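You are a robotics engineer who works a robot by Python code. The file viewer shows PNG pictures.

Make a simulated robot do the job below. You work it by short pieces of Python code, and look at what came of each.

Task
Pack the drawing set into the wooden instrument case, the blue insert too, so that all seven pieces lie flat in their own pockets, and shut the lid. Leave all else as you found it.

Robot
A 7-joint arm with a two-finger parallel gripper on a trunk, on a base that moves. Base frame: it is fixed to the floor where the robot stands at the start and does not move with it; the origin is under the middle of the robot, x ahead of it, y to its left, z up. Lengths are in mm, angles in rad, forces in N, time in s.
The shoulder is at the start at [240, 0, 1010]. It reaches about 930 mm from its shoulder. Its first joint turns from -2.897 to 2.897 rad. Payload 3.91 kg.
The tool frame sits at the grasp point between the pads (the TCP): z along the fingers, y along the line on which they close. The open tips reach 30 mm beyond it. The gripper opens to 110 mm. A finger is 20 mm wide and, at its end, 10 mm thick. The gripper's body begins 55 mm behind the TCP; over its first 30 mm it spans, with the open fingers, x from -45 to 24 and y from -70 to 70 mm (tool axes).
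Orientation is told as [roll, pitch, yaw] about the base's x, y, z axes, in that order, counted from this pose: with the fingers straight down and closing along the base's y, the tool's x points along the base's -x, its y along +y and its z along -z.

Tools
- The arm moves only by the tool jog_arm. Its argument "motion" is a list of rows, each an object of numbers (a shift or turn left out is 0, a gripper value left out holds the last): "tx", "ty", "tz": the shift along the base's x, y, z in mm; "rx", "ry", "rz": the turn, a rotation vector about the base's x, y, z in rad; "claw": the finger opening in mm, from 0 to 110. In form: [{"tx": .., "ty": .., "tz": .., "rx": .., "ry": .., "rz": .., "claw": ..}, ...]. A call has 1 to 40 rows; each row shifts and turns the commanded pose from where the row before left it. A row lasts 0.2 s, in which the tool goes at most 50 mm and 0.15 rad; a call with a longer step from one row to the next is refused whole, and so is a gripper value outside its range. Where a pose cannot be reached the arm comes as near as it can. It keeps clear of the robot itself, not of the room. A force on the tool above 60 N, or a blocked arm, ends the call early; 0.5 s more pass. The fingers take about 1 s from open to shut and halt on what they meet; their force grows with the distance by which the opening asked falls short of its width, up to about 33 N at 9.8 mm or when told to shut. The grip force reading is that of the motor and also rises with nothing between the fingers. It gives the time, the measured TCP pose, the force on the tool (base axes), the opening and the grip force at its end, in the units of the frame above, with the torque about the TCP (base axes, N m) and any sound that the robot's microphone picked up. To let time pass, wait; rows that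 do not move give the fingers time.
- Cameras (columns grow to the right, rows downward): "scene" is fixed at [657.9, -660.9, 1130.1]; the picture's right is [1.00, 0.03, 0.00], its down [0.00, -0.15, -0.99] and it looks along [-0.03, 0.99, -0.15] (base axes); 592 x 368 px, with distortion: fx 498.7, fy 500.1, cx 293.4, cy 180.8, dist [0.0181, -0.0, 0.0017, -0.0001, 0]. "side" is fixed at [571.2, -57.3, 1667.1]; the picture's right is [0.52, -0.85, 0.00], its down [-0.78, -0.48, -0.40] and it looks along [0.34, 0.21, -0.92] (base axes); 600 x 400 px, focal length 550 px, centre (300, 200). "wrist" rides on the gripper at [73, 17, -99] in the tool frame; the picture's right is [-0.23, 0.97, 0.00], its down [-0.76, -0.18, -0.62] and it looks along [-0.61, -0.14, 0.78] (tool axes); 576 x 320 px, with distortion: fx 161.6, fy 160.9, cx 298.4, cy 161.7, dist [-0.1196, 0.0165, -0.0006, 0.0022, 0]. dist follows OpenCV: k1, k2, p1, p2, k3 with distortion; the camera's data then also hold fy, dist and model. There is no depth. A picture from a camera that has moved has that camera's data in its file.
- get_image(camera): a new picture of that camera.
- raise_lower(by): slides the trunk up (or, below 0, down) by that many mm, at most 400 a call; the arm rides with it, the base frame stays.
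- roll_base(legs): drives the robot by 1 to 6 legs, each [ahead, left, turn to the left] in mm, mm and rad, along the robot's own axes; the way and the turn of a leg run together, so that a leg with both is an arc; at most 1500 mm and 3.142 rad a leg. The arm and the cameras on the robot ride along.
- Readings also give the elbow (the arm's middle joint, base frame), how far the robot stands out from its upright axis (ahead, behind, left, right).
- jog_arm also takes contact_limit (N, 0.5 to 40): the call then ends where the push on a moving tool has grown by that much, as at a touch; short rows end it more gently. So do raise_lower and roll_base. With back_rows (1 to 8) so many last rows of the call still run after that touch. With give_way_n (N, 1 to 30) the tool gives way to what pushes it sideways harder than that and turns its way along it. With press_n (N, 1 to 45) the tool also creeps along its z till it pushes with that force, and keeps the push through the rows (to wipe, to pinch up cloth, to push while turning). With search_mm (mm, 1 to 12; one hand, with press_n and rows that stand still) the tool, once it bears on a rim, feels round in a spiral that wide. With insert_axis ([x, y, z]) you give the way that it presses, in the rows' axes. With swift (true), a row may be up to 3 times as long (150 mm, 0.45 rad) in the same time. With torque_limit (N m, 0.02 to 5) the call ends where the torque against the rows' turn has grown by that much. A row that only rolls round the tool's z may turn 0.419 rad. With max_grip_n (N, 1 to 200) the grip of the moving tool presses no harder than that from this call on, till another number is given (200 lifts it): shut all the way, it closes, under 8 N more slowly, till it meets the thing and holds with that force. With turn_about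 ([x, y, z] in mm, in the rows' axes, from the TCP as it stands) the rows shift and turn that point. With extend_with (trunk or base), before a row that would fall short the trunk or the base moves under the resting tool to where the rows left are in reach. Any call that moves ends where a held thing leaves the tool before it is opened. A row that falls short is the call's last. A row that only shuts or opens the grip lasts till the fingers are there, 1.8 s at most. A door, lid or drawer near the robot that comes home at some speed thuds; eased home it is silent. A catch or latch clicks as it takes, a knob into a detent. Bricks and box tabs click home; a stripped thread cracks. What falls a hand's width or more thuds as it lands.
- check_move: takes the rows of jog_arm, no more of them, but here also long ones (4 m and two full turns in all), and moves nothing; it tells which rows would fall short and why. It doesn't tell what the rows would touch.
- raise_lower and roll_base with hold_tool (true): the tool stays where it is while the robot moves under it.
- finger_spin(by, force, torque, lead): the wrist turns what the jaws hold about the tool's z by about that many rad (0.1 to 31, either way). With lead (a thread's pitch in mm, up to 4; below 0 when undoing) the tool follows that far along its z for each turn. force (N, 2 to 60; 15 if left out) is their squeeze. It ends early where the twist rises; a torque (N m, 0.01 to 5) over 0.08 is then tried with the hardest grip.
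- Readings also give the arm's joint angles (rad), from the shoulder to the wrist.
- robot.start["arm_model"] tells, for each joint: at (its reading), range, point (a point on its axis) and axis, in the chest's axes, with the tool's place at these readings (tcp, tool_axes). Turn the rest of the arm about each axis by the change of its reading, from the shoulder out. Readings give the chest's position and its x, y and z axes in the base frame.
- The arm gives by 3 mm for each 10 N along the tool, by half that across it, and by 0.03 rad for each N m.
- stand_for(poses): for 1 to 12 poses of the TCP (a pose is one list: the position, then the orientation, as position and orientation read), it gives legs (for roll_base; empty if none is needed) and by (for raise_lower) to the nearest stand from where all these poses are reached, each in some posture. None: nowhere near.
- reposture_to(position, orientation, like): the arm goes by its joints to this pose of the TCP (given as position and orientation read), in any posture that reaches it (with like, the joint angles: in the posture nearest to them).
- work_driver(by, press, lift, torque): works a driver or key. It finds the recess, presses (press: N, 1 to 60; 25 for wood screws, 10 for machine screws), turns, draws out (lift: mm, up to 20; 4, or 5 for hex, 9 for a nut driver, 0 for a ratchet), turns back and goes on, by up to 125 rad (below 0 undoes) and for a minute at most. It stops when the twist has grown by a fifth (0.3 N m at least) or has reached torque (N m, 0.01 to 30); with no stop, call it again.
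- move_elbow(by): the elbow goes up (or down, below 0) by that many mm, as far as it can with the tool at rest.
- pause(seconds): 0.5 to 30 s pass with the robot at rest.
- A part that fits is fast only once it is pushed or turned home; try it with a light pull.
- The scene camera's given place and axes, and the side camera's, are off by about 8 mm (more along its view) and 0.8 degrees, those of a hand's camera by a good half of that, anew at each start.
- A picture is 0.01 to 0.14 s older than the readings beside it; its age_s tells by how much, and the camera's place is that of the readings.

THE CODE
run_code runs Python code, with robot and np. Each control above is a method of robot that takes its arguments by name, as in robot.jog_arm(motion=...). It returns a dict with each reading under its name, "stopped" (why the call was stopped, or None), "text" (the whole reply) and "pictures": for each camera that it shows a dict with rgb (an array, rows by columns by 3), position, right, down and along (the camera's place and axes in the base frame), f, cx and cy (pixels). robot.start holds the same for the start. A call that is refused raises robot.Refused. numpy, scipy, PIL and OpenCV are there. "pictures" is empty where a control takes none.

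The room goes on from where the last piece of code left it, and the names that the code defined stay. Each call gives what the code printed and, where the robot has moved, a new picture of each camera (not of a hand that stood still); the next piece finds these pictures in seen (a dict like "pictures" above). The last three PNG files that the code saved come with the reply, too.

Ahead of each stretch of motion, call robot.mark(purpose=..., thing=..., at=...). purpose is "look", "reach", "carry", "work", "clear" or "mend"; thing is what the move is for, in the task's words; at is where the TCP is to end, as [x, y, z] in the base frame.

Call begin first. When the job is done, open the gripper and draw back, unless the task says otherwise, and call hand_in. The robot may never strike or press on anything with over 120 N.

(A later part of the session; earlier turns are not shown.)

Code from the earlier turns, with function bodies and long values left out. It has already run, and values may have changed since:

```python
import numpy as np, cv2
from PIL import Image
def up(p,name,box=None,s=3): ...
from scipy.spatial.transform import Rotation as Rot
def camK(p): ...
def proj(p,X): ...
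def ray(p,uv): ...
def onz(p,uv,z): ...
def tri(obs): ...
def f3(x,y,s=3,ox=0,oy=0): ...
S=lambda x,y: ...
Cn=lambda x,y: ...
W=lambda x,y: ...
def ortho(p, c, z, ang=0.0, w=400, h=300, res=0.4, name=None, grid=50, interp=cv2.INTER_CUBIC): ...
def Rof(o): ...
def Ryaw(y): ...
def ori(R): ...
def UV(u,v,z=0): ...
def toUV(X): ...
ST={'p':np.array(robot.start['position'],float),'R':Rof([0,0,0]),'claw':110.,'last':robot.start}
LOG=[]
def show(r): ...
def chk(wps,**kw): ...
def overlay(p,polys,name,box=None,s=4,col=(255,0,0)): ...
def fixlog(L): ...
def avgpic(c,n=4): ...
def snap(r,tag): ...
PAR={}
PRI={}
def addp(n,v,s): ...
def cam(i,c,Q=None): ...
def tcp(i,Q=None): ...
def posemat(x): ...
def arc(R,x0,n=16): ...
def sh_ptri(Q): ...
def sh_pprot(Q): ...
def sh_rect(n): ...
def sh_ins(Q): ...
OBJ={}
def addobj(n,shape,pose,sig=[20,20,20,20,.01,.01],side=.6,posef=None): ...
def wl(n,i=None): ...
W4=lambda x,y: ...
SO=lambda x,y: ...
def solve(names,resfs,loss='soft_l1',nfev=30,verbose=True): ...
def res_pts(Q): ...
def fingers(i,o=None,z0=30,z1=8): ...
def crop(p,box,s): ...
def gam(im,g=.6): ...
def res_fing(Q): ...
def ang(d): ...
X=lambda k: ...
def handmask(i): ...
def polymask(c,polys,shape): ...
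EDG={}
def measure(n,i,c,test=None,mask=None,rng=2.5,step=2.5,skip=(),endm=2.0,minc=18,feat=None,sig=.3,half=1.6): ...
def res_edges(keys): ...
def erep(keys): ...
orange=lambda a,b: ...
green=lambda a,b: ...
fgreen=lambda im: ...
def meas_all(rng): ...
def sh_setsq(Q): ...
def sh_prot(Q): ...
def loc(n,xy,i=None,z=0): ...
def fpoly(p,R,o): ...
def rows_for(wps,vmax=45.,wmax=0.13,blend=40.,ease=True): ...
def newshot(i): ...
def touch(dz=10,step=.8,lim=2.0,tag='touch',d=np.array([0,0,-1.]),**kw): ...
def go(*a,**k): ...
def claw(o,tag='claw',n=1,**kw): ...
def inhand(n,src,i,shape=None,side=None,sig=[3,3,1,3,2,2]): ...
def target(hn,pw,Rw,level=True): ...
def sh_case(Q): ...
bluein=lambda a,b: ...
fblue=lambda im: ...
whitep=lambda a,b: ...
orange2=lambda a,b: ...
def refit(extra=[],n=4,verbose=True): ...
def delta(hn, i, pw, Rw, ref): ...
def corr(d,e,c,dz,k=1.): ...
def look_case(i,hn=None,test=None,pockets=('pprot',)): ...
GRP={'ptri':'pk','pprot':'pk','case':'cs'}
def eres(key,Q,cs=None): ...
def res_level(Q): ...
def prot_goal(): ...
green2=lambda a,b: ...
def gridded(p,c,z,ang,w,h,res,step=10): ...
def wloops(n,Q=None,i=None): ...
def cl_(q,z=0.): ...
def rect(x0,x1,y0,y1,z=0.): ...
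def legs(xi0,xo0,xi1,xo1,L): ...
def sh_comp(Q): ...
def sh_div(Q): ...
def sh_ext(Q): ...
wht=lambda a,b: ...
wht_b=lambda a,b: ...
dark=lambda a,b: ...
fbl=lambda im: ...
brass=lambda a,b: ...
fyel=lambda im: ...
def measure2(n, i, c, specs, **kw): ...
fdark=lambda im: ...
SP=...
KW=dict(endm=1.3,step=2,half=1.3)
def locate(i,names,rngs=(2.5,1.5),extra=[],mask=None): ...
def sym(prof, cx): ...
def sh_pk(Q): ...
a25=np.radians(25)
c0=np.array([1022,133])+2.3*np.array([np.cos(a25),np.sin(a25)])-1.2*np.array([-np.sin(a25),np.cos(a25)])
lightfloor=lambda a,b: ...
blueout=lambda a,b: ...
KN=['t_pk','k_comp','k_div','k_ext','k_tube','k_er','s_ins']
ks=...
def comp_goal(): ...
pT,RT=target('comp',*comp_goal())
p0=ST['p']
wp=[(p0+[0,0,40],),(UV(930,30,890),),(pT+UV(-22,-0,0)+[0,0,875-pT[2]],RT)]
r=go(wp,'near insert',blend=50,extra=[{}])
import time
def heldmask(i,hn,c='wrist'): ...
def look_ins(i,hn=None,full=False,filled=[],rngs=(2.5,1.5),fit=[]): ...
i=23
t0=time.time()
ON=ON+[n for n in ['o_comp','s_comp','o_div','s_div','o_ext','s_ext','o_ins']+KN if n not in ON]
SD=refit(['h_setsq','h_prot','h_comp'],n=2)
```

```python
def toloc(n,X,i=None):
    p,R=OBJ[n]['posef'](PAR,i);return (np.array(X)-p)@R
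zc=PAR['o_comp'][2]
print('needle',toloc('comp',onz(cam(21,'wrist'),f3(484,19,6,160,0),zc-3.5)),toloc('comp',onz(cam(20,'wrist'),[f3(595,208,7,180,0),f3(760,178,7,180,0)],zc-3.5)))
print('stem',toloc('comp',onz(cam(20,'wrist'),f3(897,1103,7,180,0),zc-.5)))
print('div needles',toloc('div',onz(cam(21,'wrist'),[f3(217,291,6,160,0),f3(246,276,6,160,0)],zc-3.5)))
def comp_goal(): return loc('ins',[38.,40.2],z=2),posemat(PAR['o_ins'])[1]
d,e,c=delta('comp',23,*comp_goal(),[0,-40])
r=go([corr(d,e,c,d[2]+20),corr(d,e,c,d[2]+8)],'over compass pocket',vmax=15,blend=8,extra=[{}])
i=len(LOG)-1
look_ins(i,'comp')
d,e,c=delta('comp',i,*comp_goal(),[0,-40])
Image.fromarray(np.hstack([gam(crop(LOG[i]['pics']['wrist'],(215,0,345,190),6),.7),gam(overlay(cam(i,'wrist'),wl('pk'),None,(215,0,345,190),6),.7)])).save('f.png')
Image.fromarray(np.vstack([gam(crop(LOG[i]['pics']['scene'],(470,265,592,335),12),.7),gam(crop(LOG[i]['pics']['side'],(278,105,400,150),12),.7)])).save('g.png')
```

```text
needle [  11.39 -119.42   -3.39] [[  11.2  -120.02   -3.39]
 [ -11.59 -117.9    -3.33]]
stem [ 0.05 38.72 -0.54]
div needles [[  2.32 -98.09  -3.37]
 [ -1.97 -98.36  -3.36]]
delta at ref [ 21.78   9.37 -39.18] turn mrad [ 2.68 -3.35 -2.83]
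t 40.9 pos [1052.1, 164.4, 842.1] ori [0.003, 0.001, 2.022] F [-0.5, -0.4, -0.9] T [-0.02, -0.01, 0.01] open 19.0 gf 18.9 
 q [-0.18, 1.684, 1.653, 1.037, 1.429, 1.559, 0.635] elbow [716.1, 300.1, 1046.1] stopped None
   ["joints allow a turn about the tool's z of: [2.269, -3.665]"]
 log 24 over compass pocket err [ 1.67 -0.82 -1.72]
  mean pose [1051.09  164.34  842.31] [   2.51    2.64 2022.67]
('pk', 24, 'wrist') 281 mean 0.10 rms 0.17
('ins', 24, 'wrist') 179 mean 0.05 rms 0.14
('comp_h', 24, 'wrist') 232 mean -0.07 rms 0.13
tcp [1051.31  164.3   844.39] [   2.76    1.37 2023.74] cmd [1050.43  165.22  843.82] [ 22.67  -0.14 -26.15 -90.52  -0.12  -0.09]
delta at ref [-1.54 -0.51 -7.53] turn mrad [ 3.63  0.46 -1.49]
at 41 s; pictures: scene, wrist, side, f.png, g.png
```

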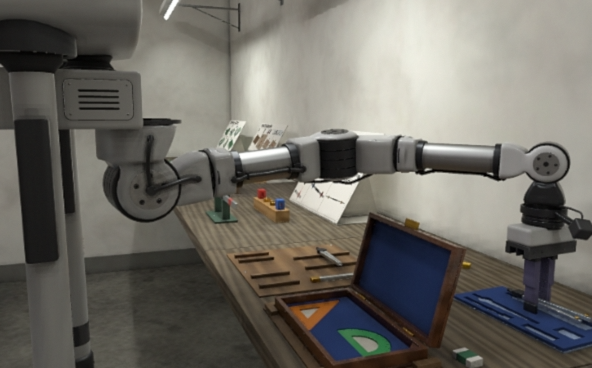

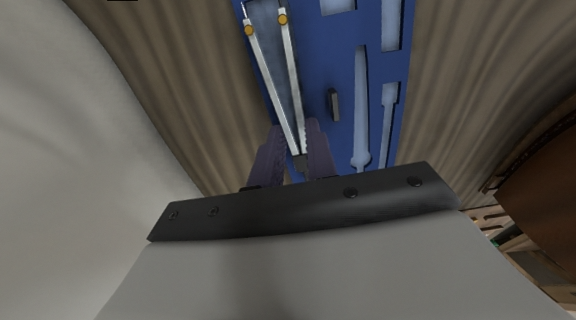

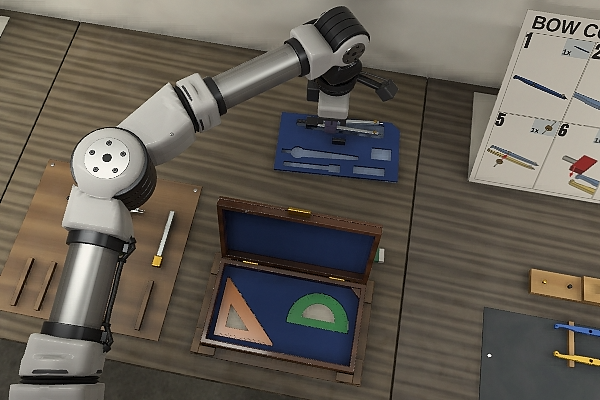

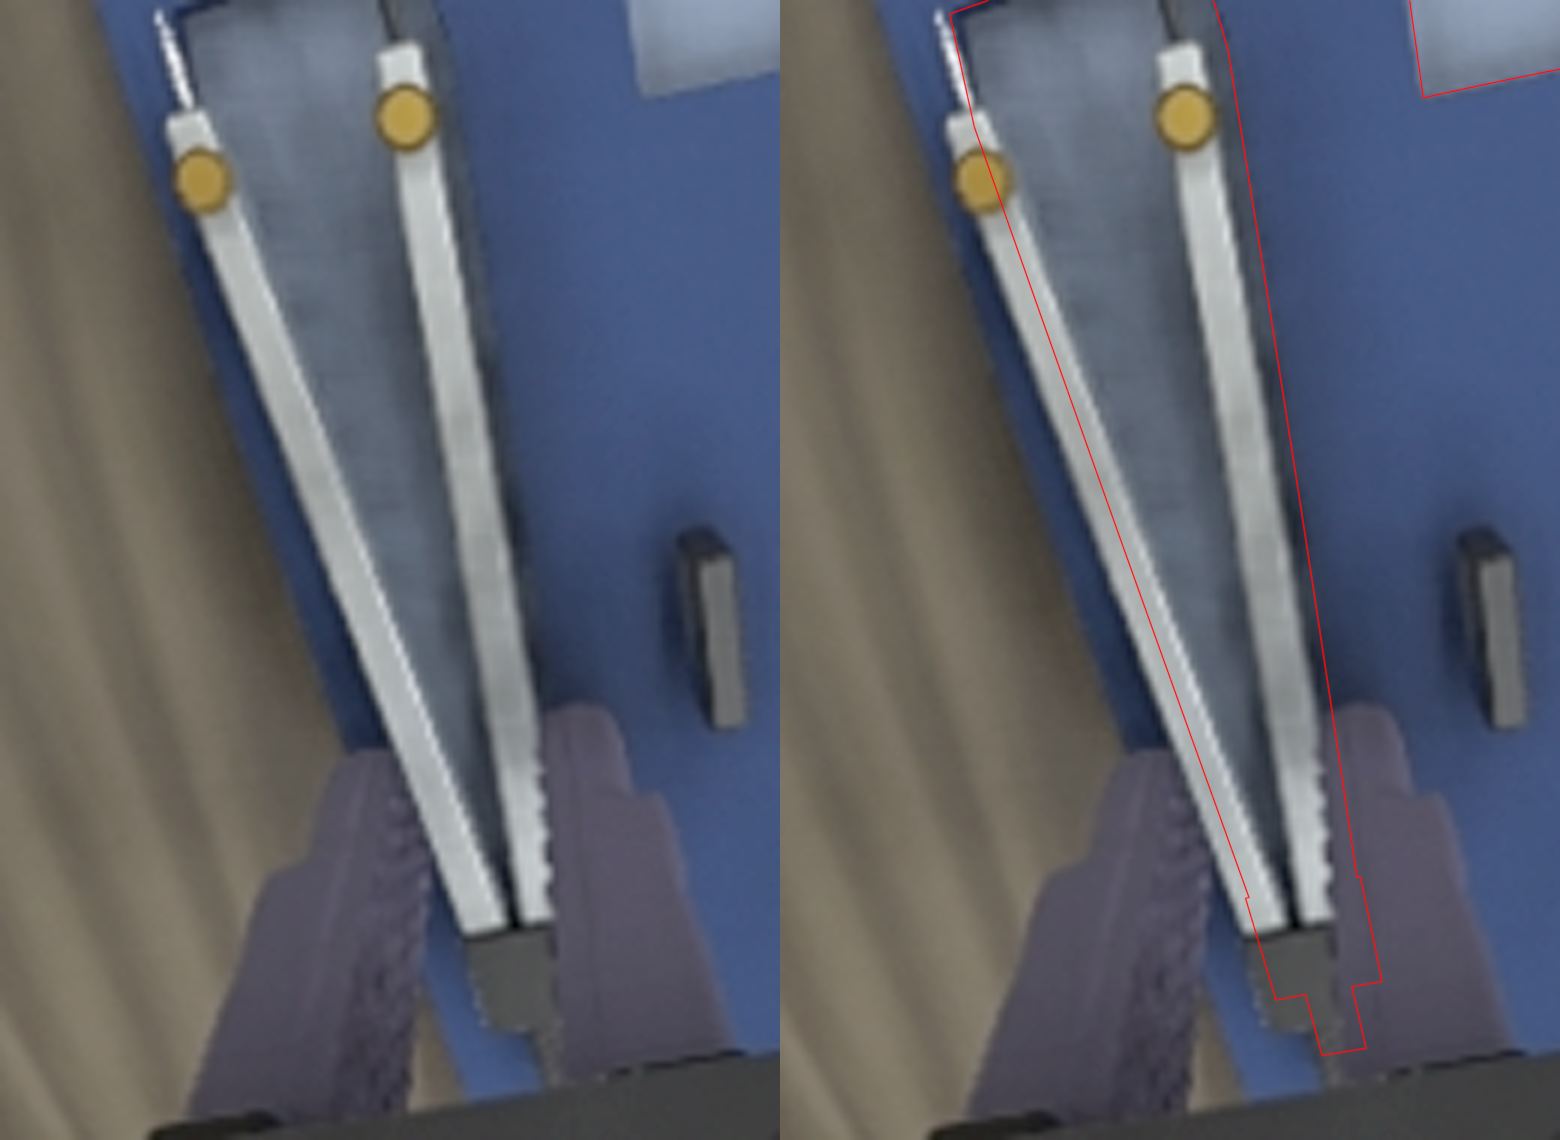

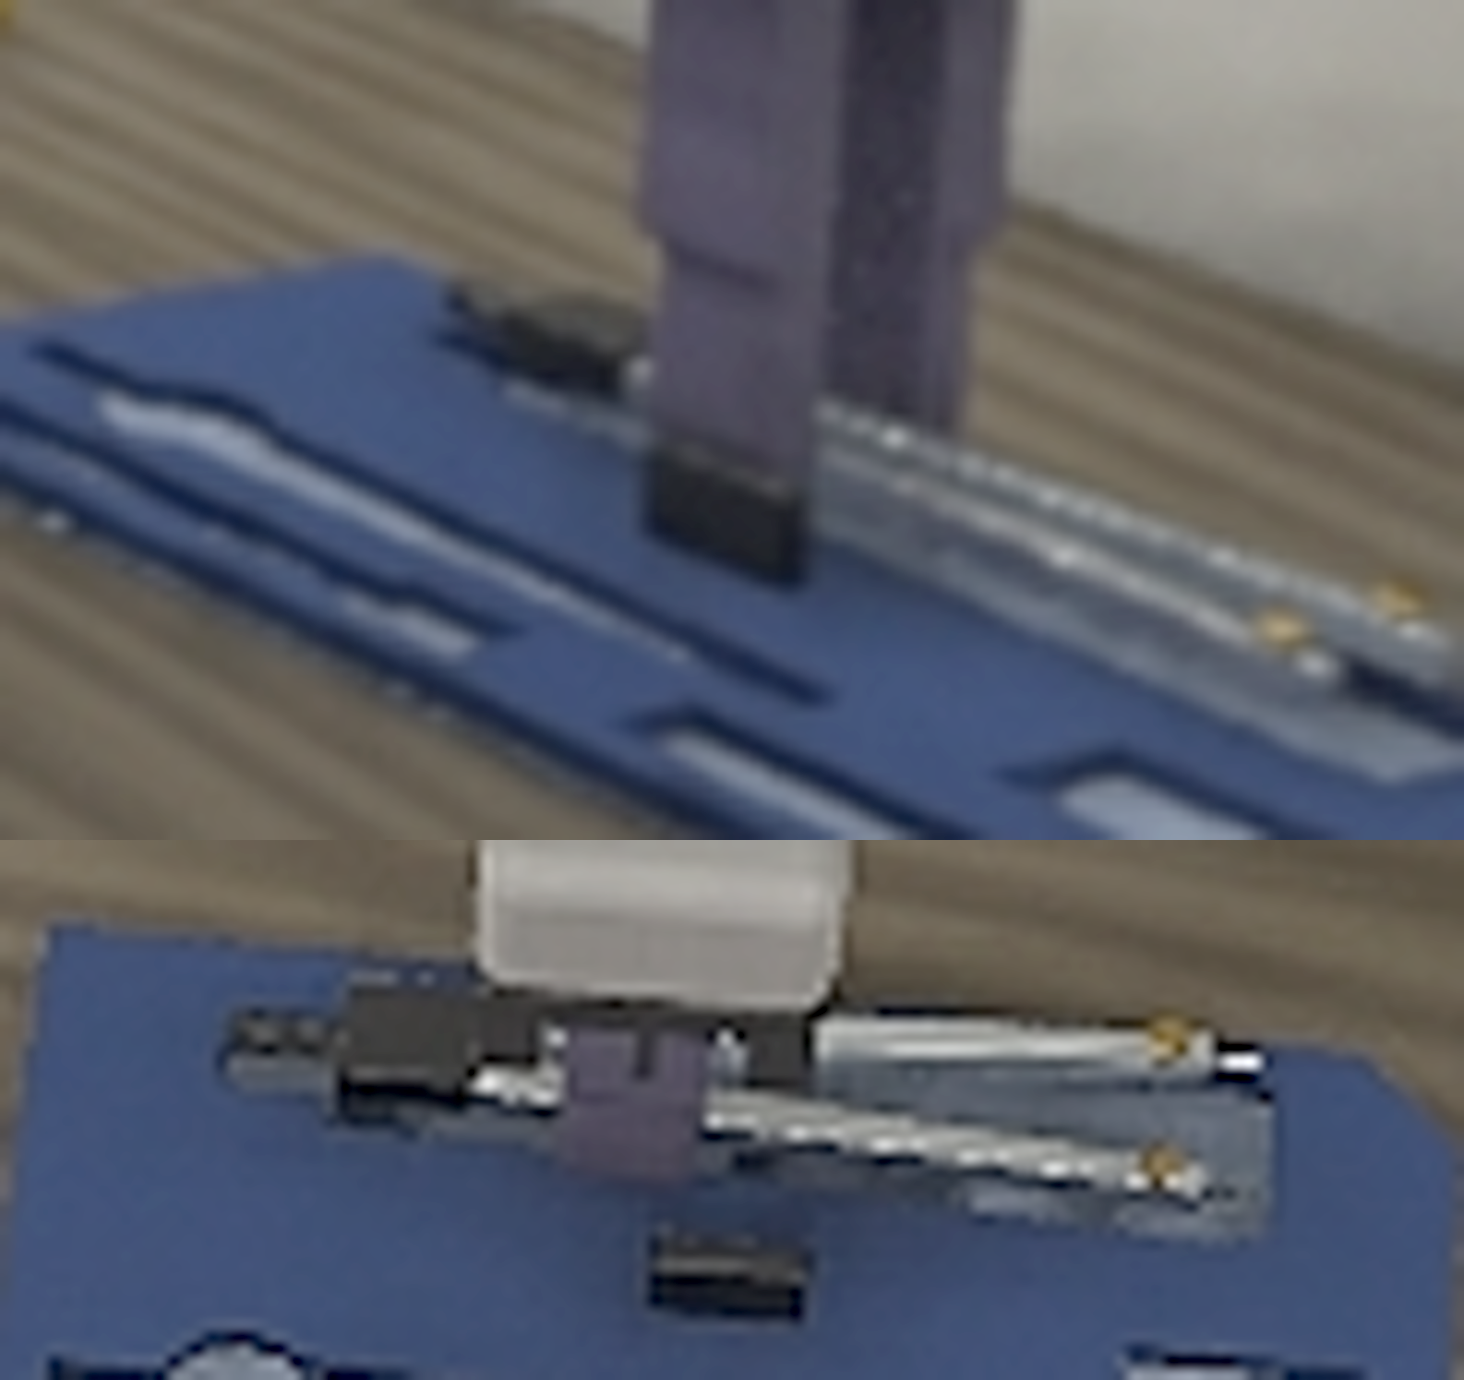

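```python
def newshot(i): addp('dp%d'%i,np.zeros(6),[.8,.8,.8,1.8,1.8,1.8])
def trim(hn,goal,ref,look,dz,tag='trim',tol=.45):
    global d,e,c
    r=go([corr(d,e,c,dz)],tag,vmax=4,extra=[{},{}]);i=len(LOG)-1;look(i);d,e,c=delta(hn,i,*goal(),ref);return np.hypot(d[0],d[1])<tol and abs(e[2])<.004
def pics_ins(i,box=(215,0,345,190)):
    Image.fromarray(np.hstack([gam(crop(LOG[i]['pics']['wrist'],box,6),.7),gam(overlay(cam(i,'wrist'),wl('pk'),None,box,6),.7)])).save('f.png')
    Image.fromarray(np.vstack([gam(crop(LOG[i]['pics']['scene'],(452,275,592,350),11),.7),gam(crop(LOG[i]['pics']['side'],(268,105,408,188),11),.7)])).save('g.png')
lk=lambda i:look_ins(i,'comp')
ok=trim('comp',comp_goal,[0,-40],lk,-1.3)
if ok:
    r=touch(7,.7,2.5);i=len(LOG)-1;lk(i);d,e,c=delta('comp',i,*comp_goal(),[0,-40])
pics_ins(len(LOG)-1)
```

```text
t 41.6 pos [1051.1, 164.0, 843.0] ori [0.003, 0.001, 2.024] F [-0.1, 0.5, -1.4] T [0.03, 0.0, 0.03] open 19.0 gf 18.4 
 q [-0.183, 1.686, 1.653, 1.044, 1.429, 1.557, 0.632] elbow [717.2, 303.6, 1046.9] stopped None
   ['mean force: [-0.58, 0.21, -0.08]', "joints allow a turn about the tool's z of: [2.269, -3.665]"]
 log 25 trim err [ 2.18 -0.73  0.48]
  mean pose [1049.89  164.27  843.2 ] [   2.55    2.14 2024.06]
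('pk', 25, 'wrist') 285 mean 0.12 rms 0.21
('ins', 25, 'wrist') 175 mean 0.06 rms 0.13
('comp_h', 25, 'wrist') 234 mean -0.08 rms 0.13
tcp [1050.21  164.36  843.18] [   1.18    0.57 2023.77] cmd [1048.92  164.73  842.52] [ 22.67  -0.13 -26.18 -90.53  -0.17  -0.27]
delta at ref [-0.45 -0.61 -6.32] turn mrad [ 1.74  4.74 -1.42]
at 42 s; pictures: scene, wrist, side, f.png, g.png
```

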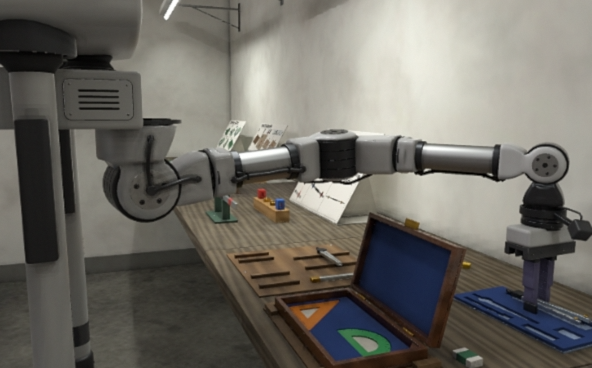

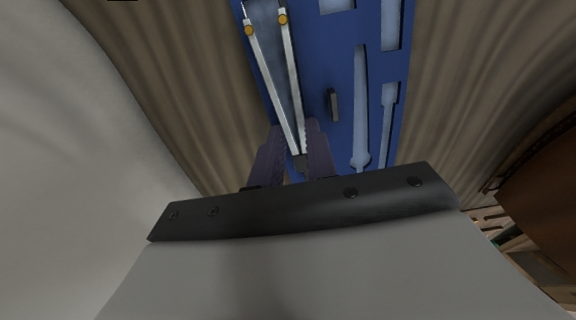

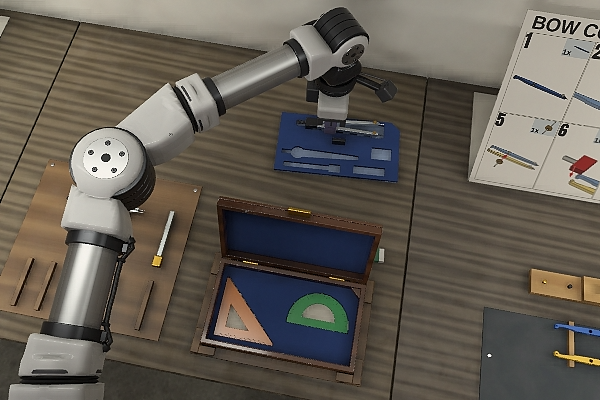

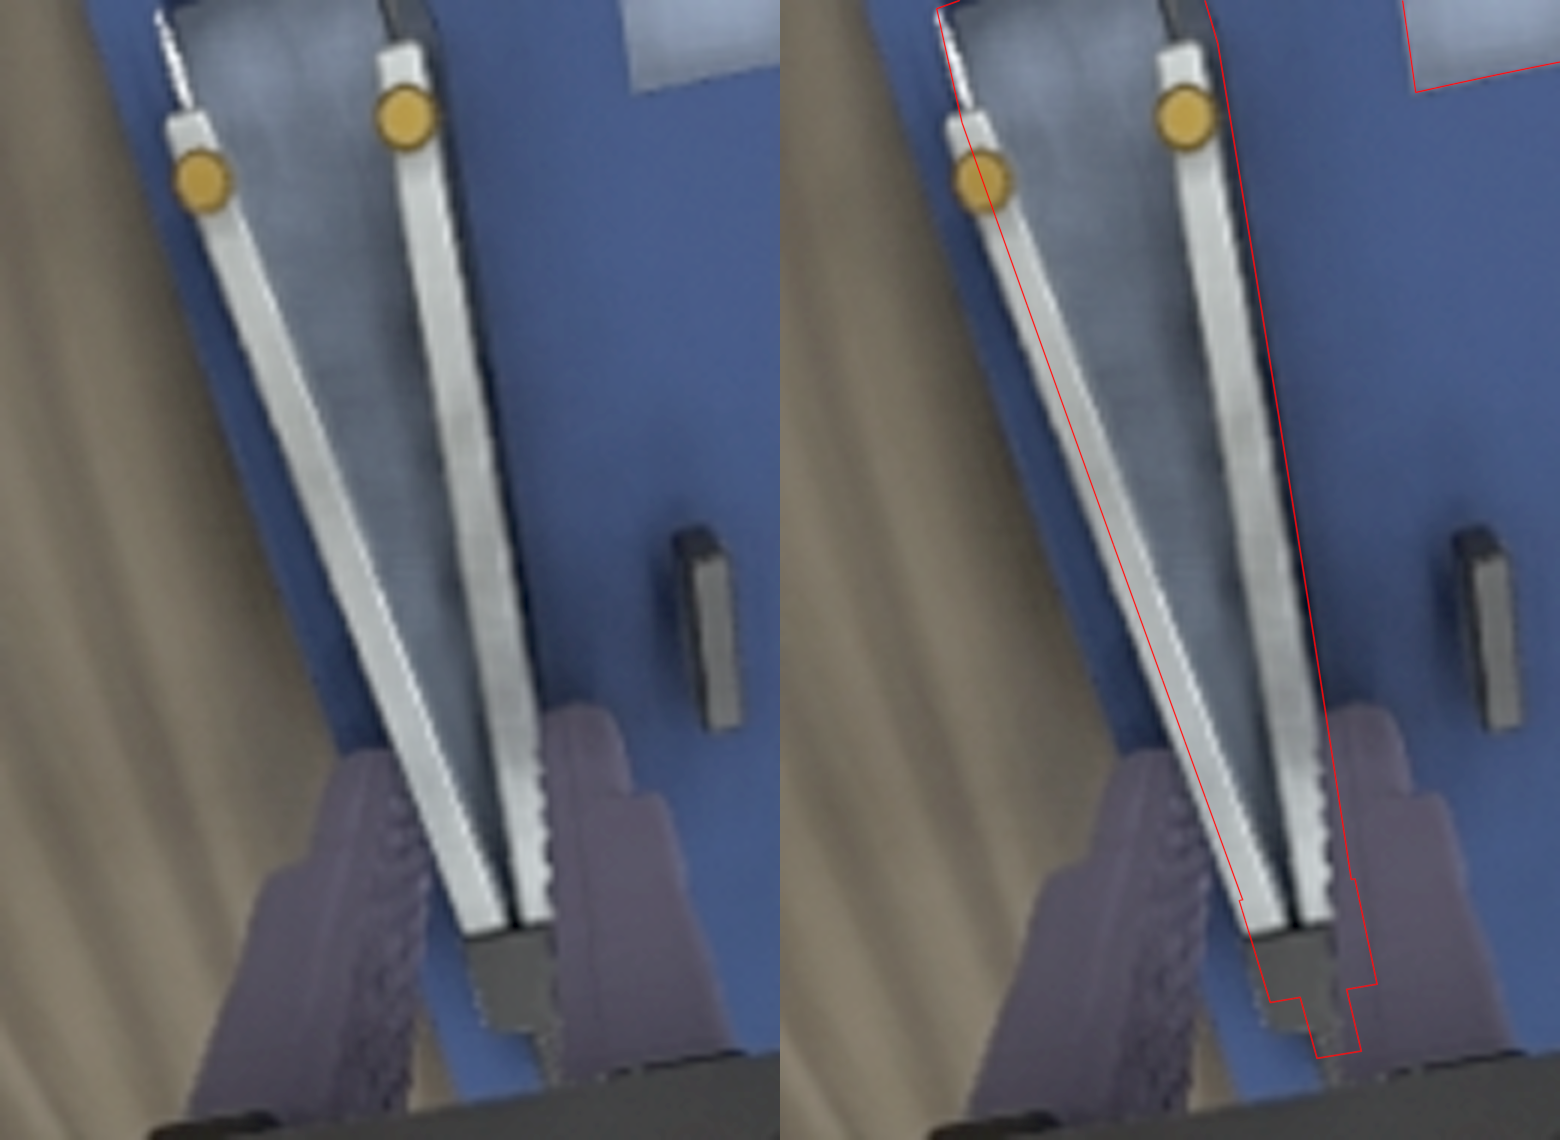

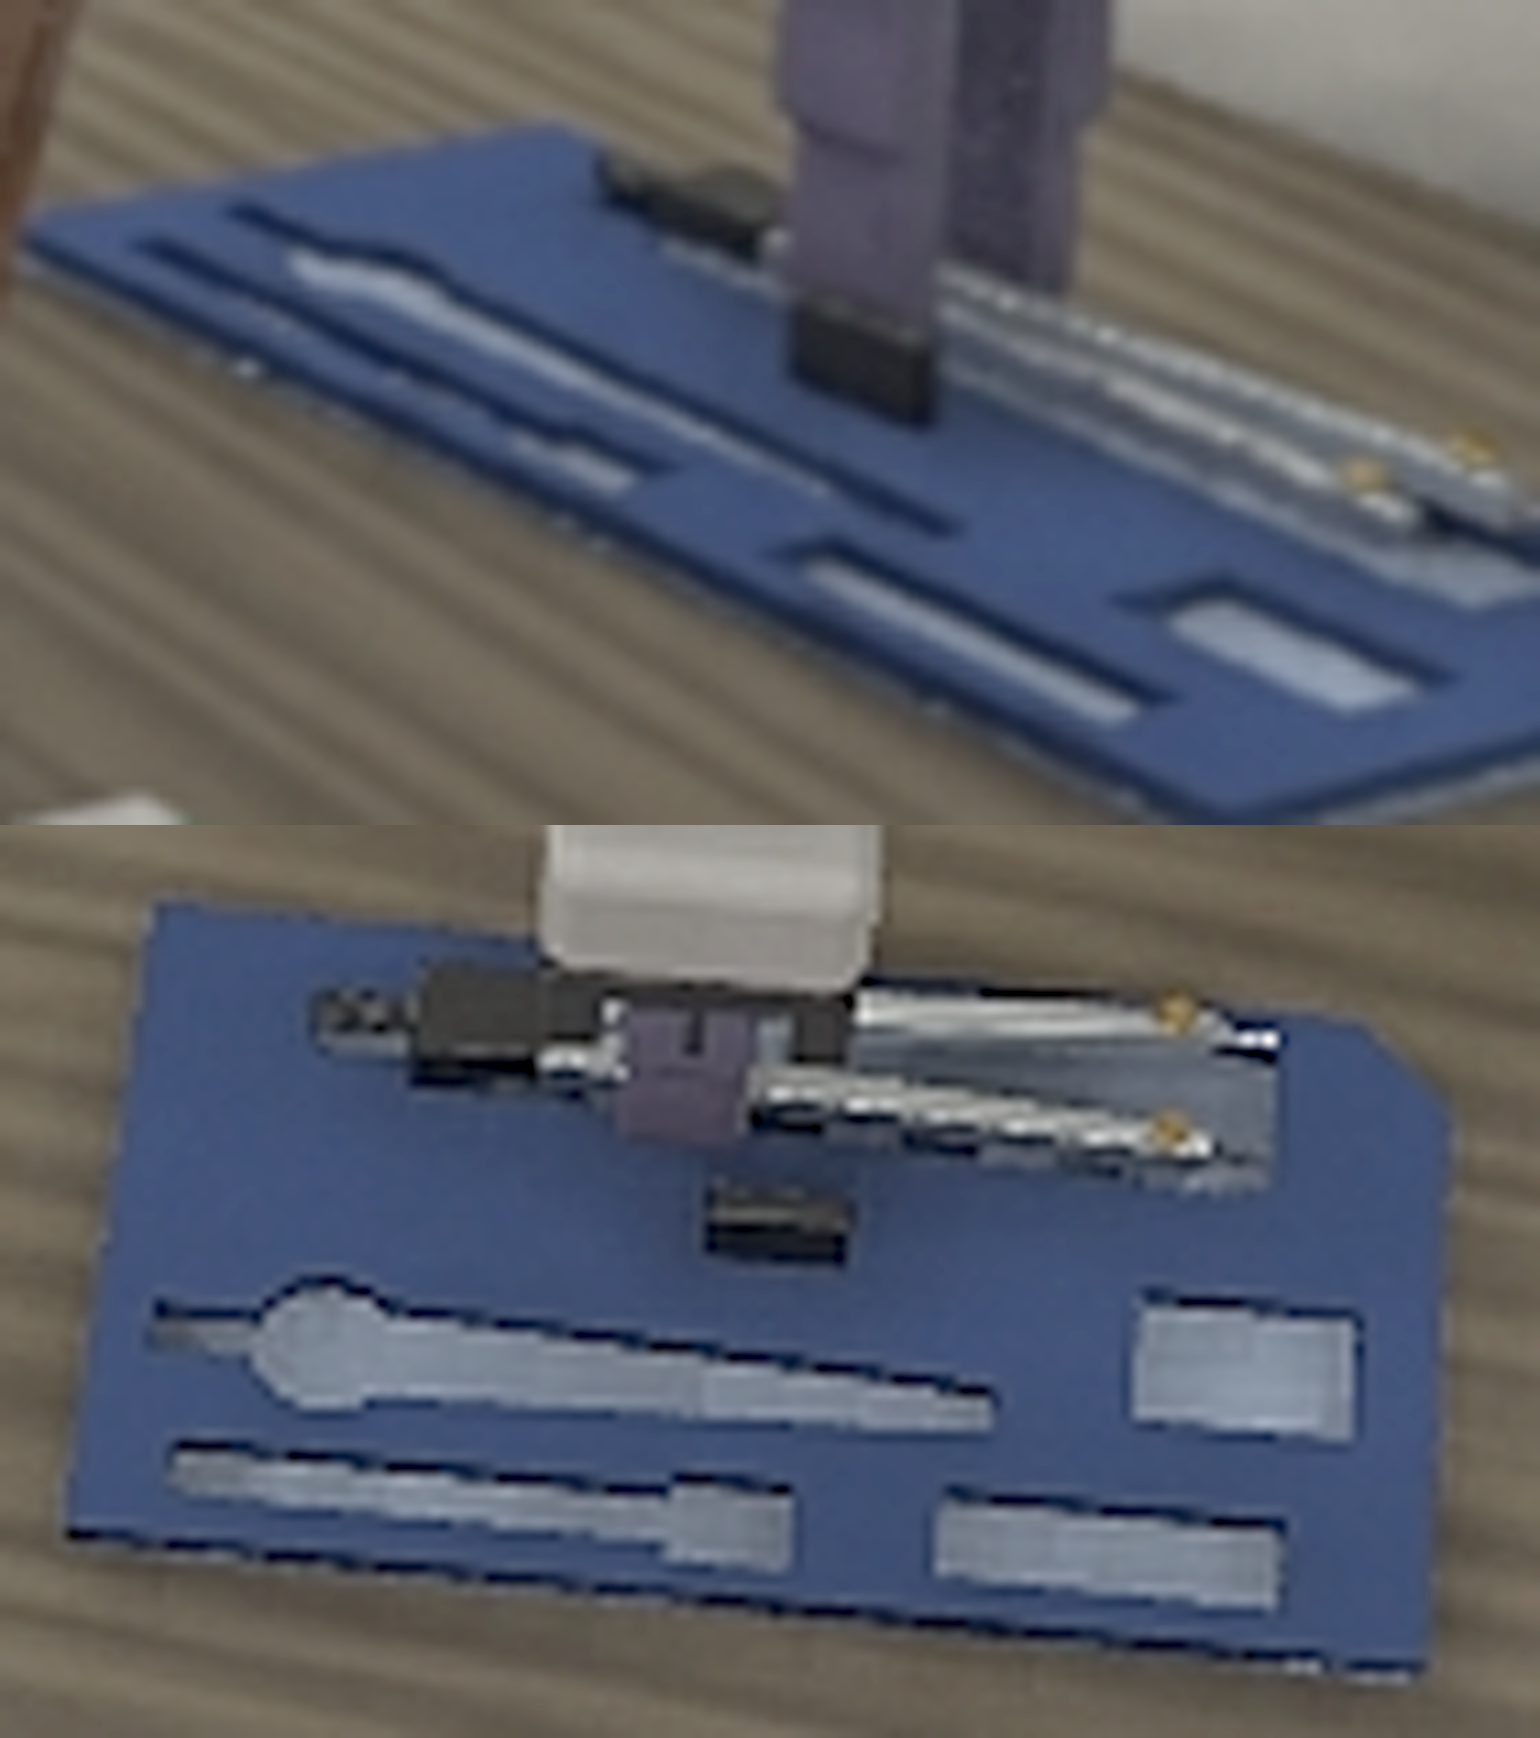

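```python
def insert_down(dz,step=.7,lim=2.5,tag='insert',k=1.):
    p,R=corr(d,e,c,0,k);dp=p-ST['p'];rz=Rot.from_matrix(R@ST['R'].T).as_rotvec()[2]
    n=int(np.ceil(dz/step));rows=[dict(tx=float(dp[0]),ty=float(dp[1]),rz=float(rz))]+[dict(tz=-step)]*n
    r=robot.jog_arm(motion=rows,contact_limit=lim);show(r);ST['R']=R
    ST['p']=np.array([p[0],p[1],r['position'][2] if r['stopped'] else p[2]-n*step]);ST['last']=r
    i=snap(r,tag);newshot(i);print(' log',i,tag,LOG[i]['p']);return r
r=insert_down(6.3);i=len(LOG)-1
hb=PAR['h_comp'].copy();lk(i);d,e,c=delta('comp',i,*comp_goal(),[0,-40])
pics_ins(i)
```

```text
t 43.8 pos [1049.4, 163.0, 838.7] ori [0.001, 0.001, 2.024] F [-0.1, 0.0, 1.5] T [0.01, -0.04, 0.03] open 19.0 gf 18.2 
 q [-0.187, 1.679, 1.656, 1.052, 1.433, 1.55, 0.625] elbow [716.4, 302.5, 1042.4] stopped None
   ["joints allow a turn about the tool's z of: [2.269, -3.665]"]
 log 26 insert [1048.83  163.21  838.01]
('pk', 26, 'wrist') 287 mean 0.08 rms 0.31
('ins', 26, 'wrist') 167 mean 0.03 rms 0.12
('comp_h', 26, 'wrist') 232 mean 0.00 rms 0.10
tcp [1049.11  163.28  838.58] [  -0.82    1.77 2024.13] cmd [1048.49  164.13  836.22] [ 22.66  -0.13 -26.18 -90.51  -0.13  -0.31]
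delta at ref [ 0.57  0.49 -1.72] turn mrad [ 1.01  7.4  -2.  ]
at 44 s; pictures: scene, wrist, side, f.png, g.png
```

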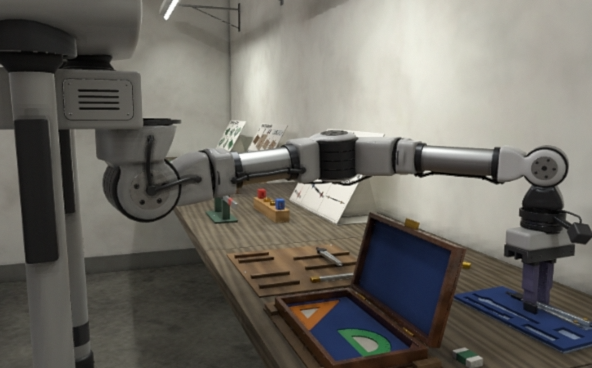

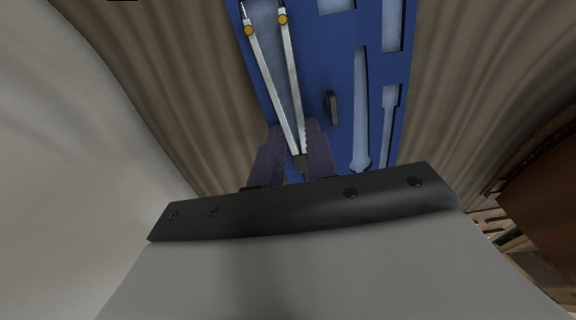

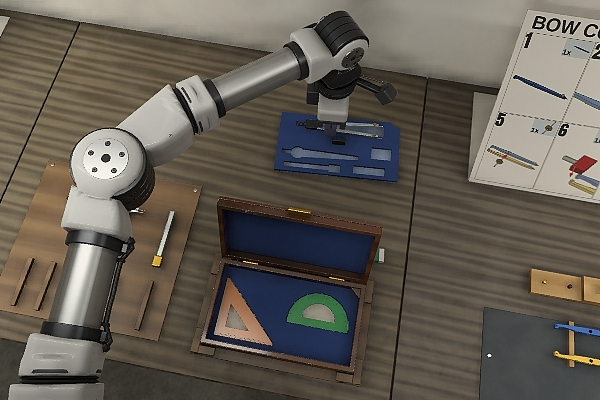

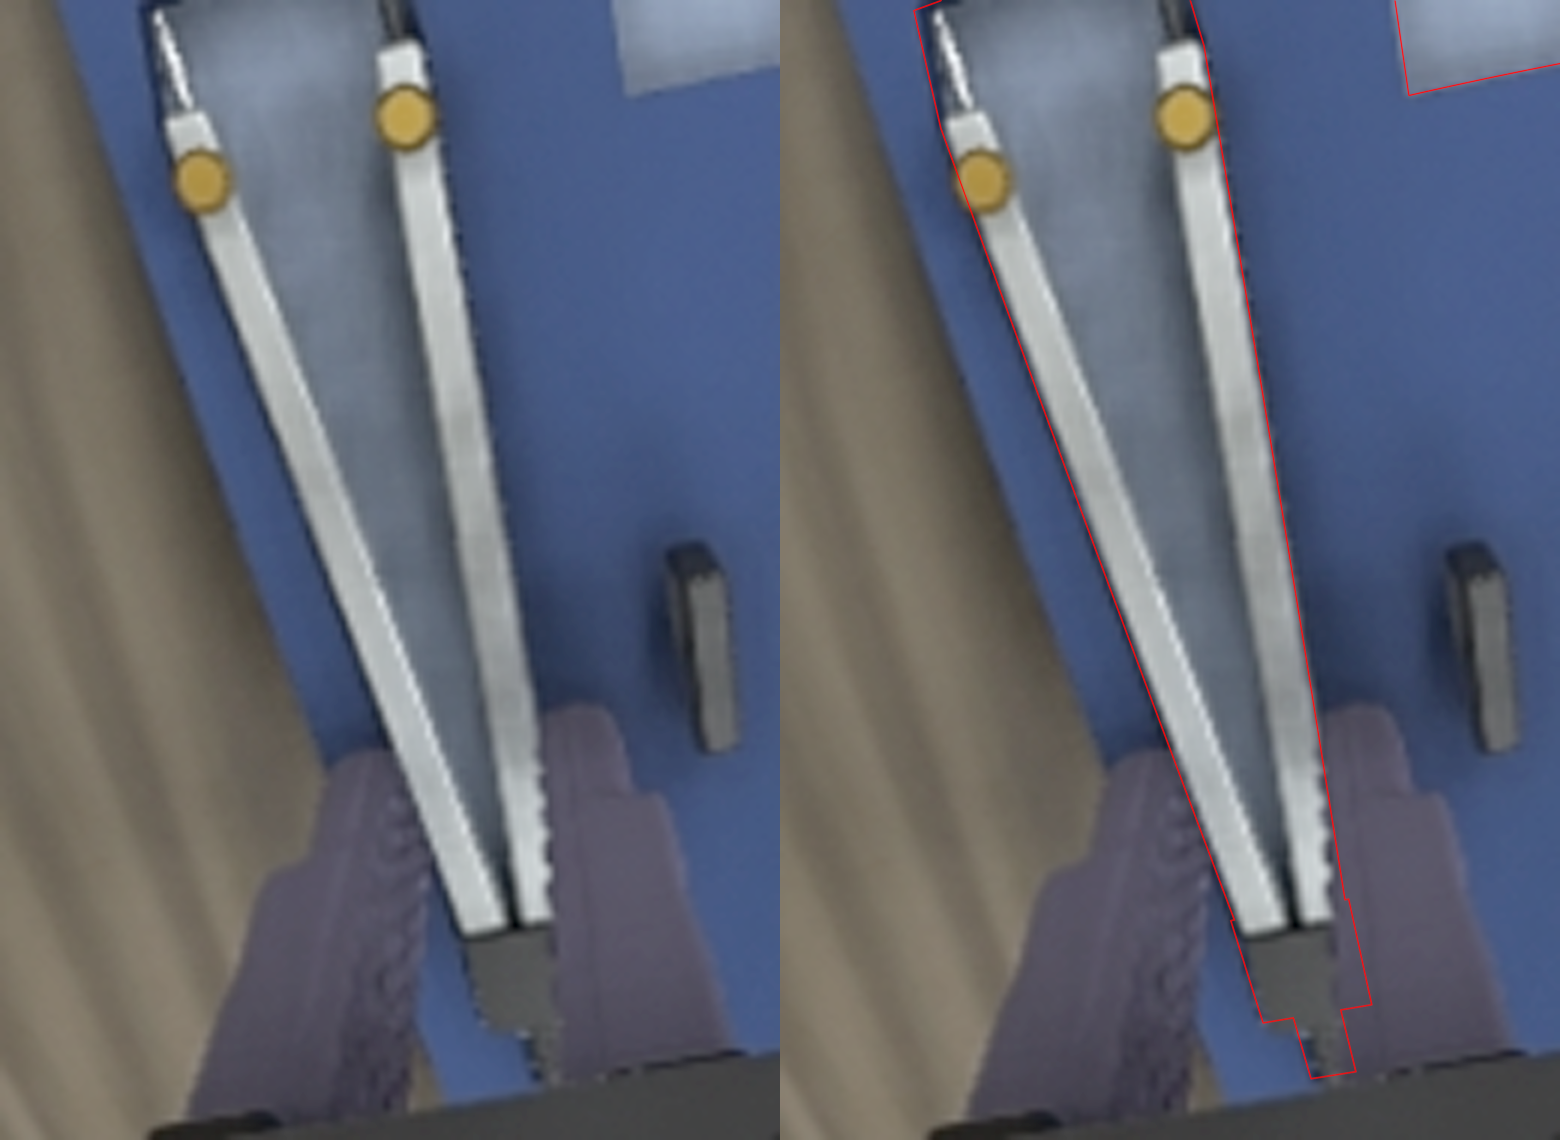

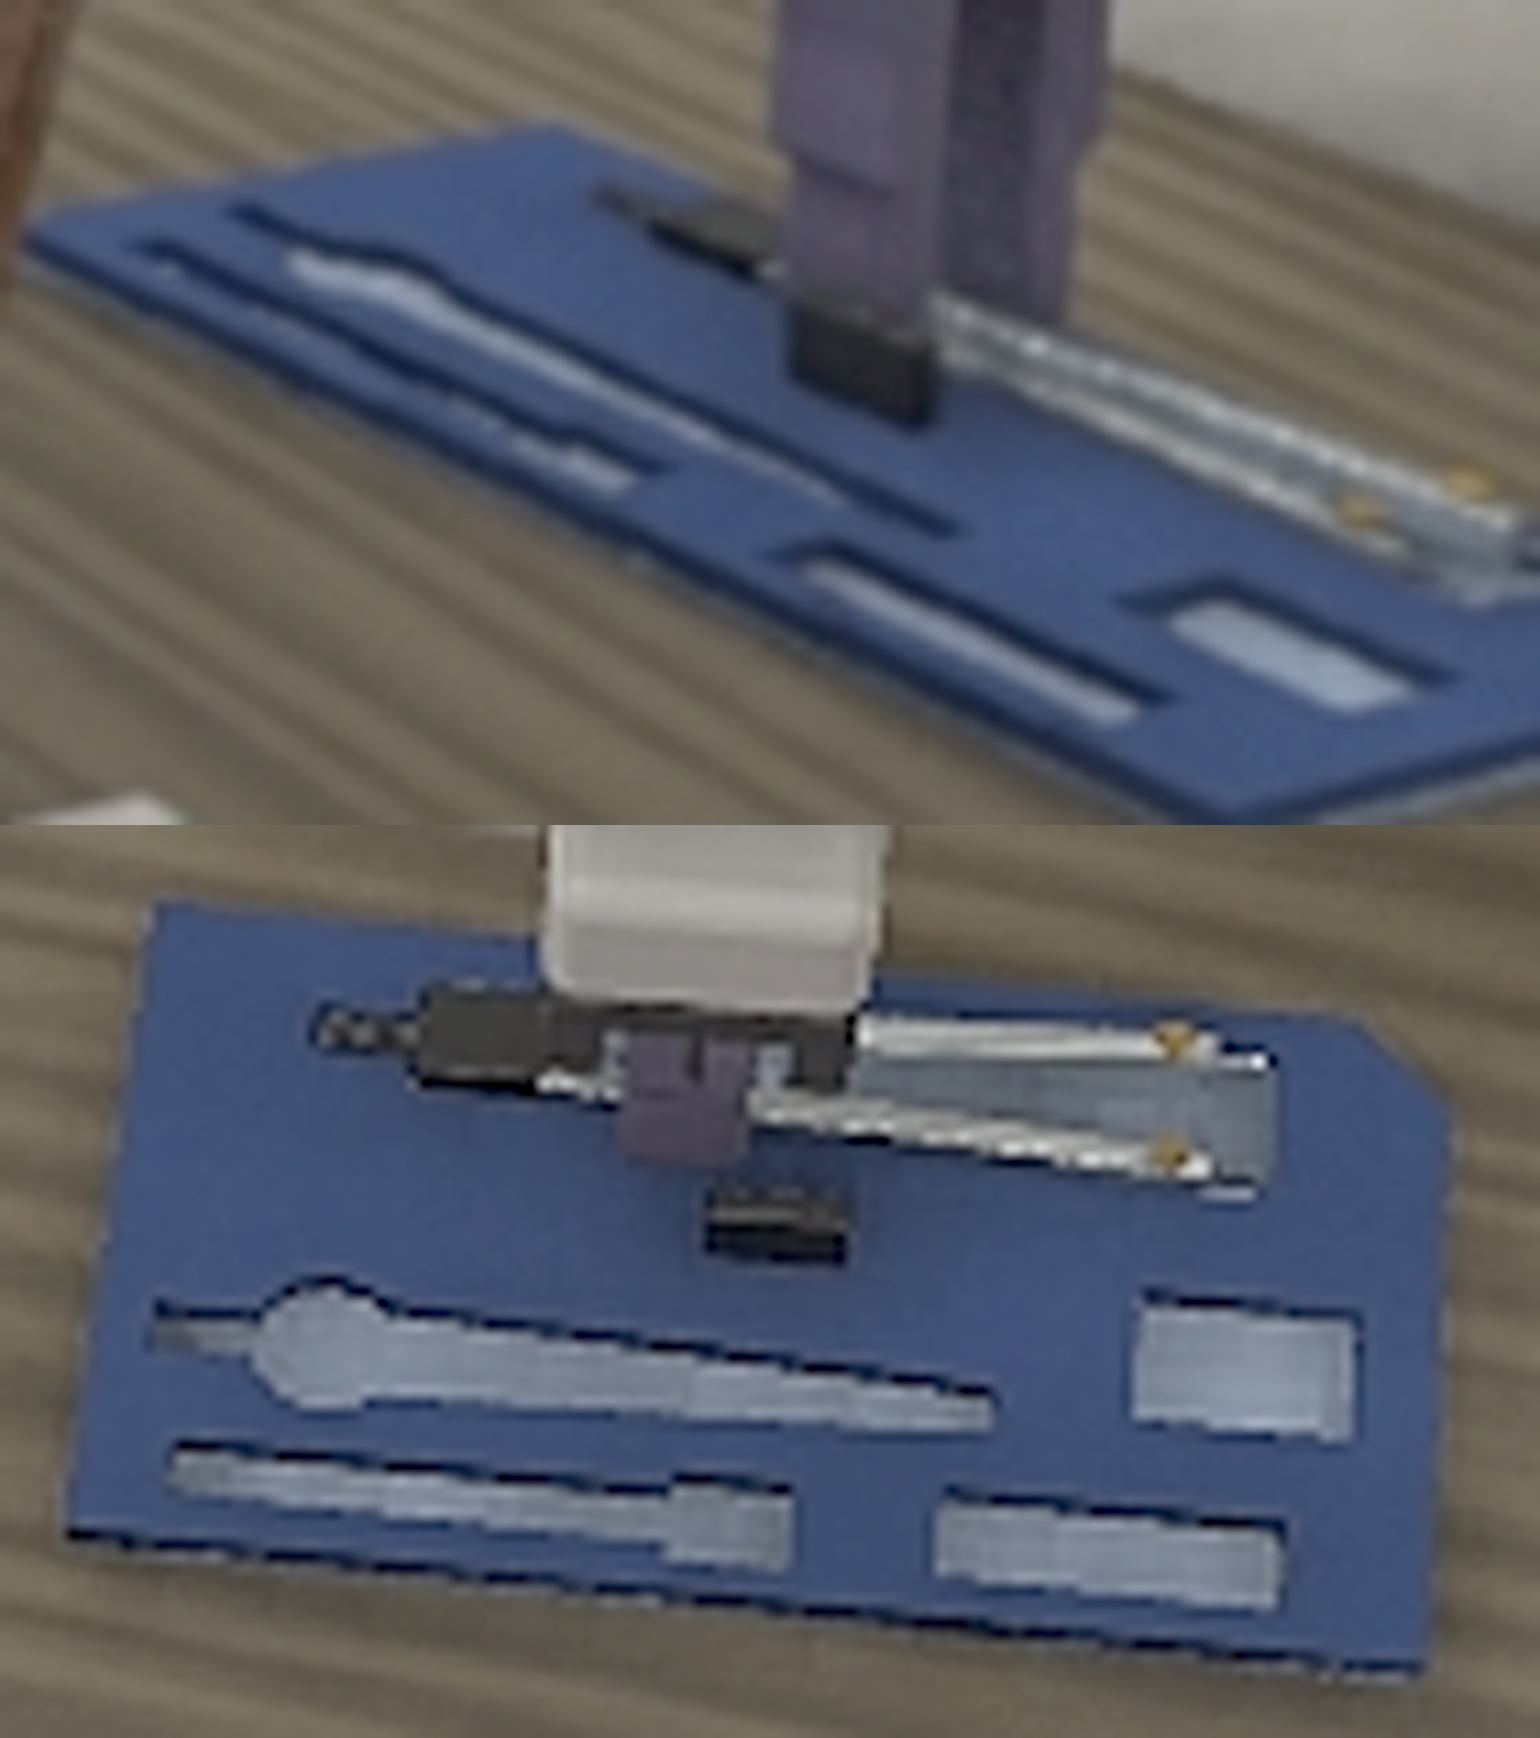

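```python
def release(o,thing,up=2.):
    robot.mark(purpose='clear',thing=thing,at=(ST['p']+[0,0,45]).round(1).tolist())
    r=robot.jog_arm(motion=[{'claw':float(o),'tz':float(up)},{},{},{}]);show(r);ST['claw']=float(o);ST['p']=ST['p']+[0,0,up];i=snap(r,'release '+thing);newshot(i);return i
i=release(25,'compass',1.5)
def seated(n,i,goal,filled):
    pw,Rw=goal();nm=n+'_s'
    for k in [k for k in EDG if k[0]==nm]: del EDG[k]
    addobj(nm,OBJ[n]['shape'],[*pw,np.degrees(Rot.from_matrix(Rw).as_euler('ZXY')[0]),0,0],[2,2,3,2,3,.3],side=OBJ[n]['side'])
    for rng in(2.5,1.5):
        measure2(nm,i,'wrist',SP[n],rng=rng,**KW);SD=solve(['o_'+nm],[res_edges([(nm,i,'wrist')])],verbose=False)
    p,R=posemat(PAR['o_'+nm]);print('seated',n,'offset from goal',(p-pw)@Rw,'turn deg',np.degrees(Rot.from_matrix(Rw.T@R).as_rotvec()),'sd',SD['o_'+nm]);del EDG[nm,i,'wrist']
look_ins(i,filled=[0]);seated('comp',i,comp_goal,[0])
pics_ins(i)
for rng in(1.5,):
    for k in(21,22): measure2('div',k,'wrist',SP['div'],rng=rng,**KW)
solve(['o_div','s_div'],[res_edges([k for k in EDG if k[0]=='div'])]);print(PAR['o_div'],PAR['s_div'])
g=loc('div',[0,-24]);yawg=np.radians(PAR['o_div'][3]+90);gp=np.array([g[0],g[1],g[2]+30-4.3]);print(gp)
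robot.mark(purpose='reach',thing='dividers',at=gp.round(1).tolist())
p0=ST['p']
r=go([(p0+[0,0,45],),(UV(930,30,890),),(gp+[0,0,35],Ryaw(yawg)),(gp,)],'at dividers',blend=40,extra=[{}])
i=len(LOG)-1
locate(i,['div'])
overlay(cam(i,'wrist'),wl('div')+fingers(i),'h.png',(200,0,380,190),6);
```

```text
t 44.7 pos [1049.3, 163.0, 838.7] ori [0.001, 0.001, 2.024] F [-0.5, -0.1, -0.3] T [0.04, -0.03, -0.02] open 25.0 gf 0.0 
 q [-0.187, 1.679, 1.656, 1.054, 1.433, 1.55, 0.625] elbow [716.4, 302.5, 1042.4] stopped None
   ['mean force: [-0.28, -0.18, 0.08]', "joints allow a turn about the tool's z of: [2.269, -3.665]"]
('pk', 27, 'wrist') 272 mean 0.13 rms 0.18
('ins', 27, 'wrist') 173 mean 0.05 rms 0.13
tcp [1049.13  163.28  838.57] [  -0.99    1.05 2024.01] cmd [1048.49  164.13  837.72] None
seated comp offset from goal [-0.77 -0.24  0.03] turn deg [ 0.02 -0.06  0.09] sd [0.05 0.09 0.26 0.05 0.26 0.29]
cost 43.53579017320695 465 it 1
[701.3  434.75 818.84  20.85  -0.08  -0.18] [ 7.32  3.66 87.54 12.17  9.53 -0.28]
[709.85 412.32 844.58]
t 47.7 pos [711.1, 411.5, 845.3] ori [0.0, 0.0, 1.94] F [0.7, 0.2, 0.4] T [0.0, 0.0, -0.01] open 25.0 gf 0.0 
 q [-1.393, 1.702, 1.527, 2.107, 1.436, 1.543, 0.852] elbow [358.5, 499.8, 1055.3] stopped None
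   ["joints allow a turn about the tool's z of: [2.094, -3.84]"]
 log 28 at dividers err [ 1.25 -0.82  0.72]
  mean pose [709.79 411.48 845.56] [   0.84    0.81 1941.  ]
('div', 28, 'wrist') 120 mean 0.07 rms 0.32
tcp [709.52 412.24 845.75] [   0.67    1.03 1939.98] cmd [709.85 412.32 844.58]
at 48 s; pictures: scene, wrist, side, f.png, g.png, h.png
```

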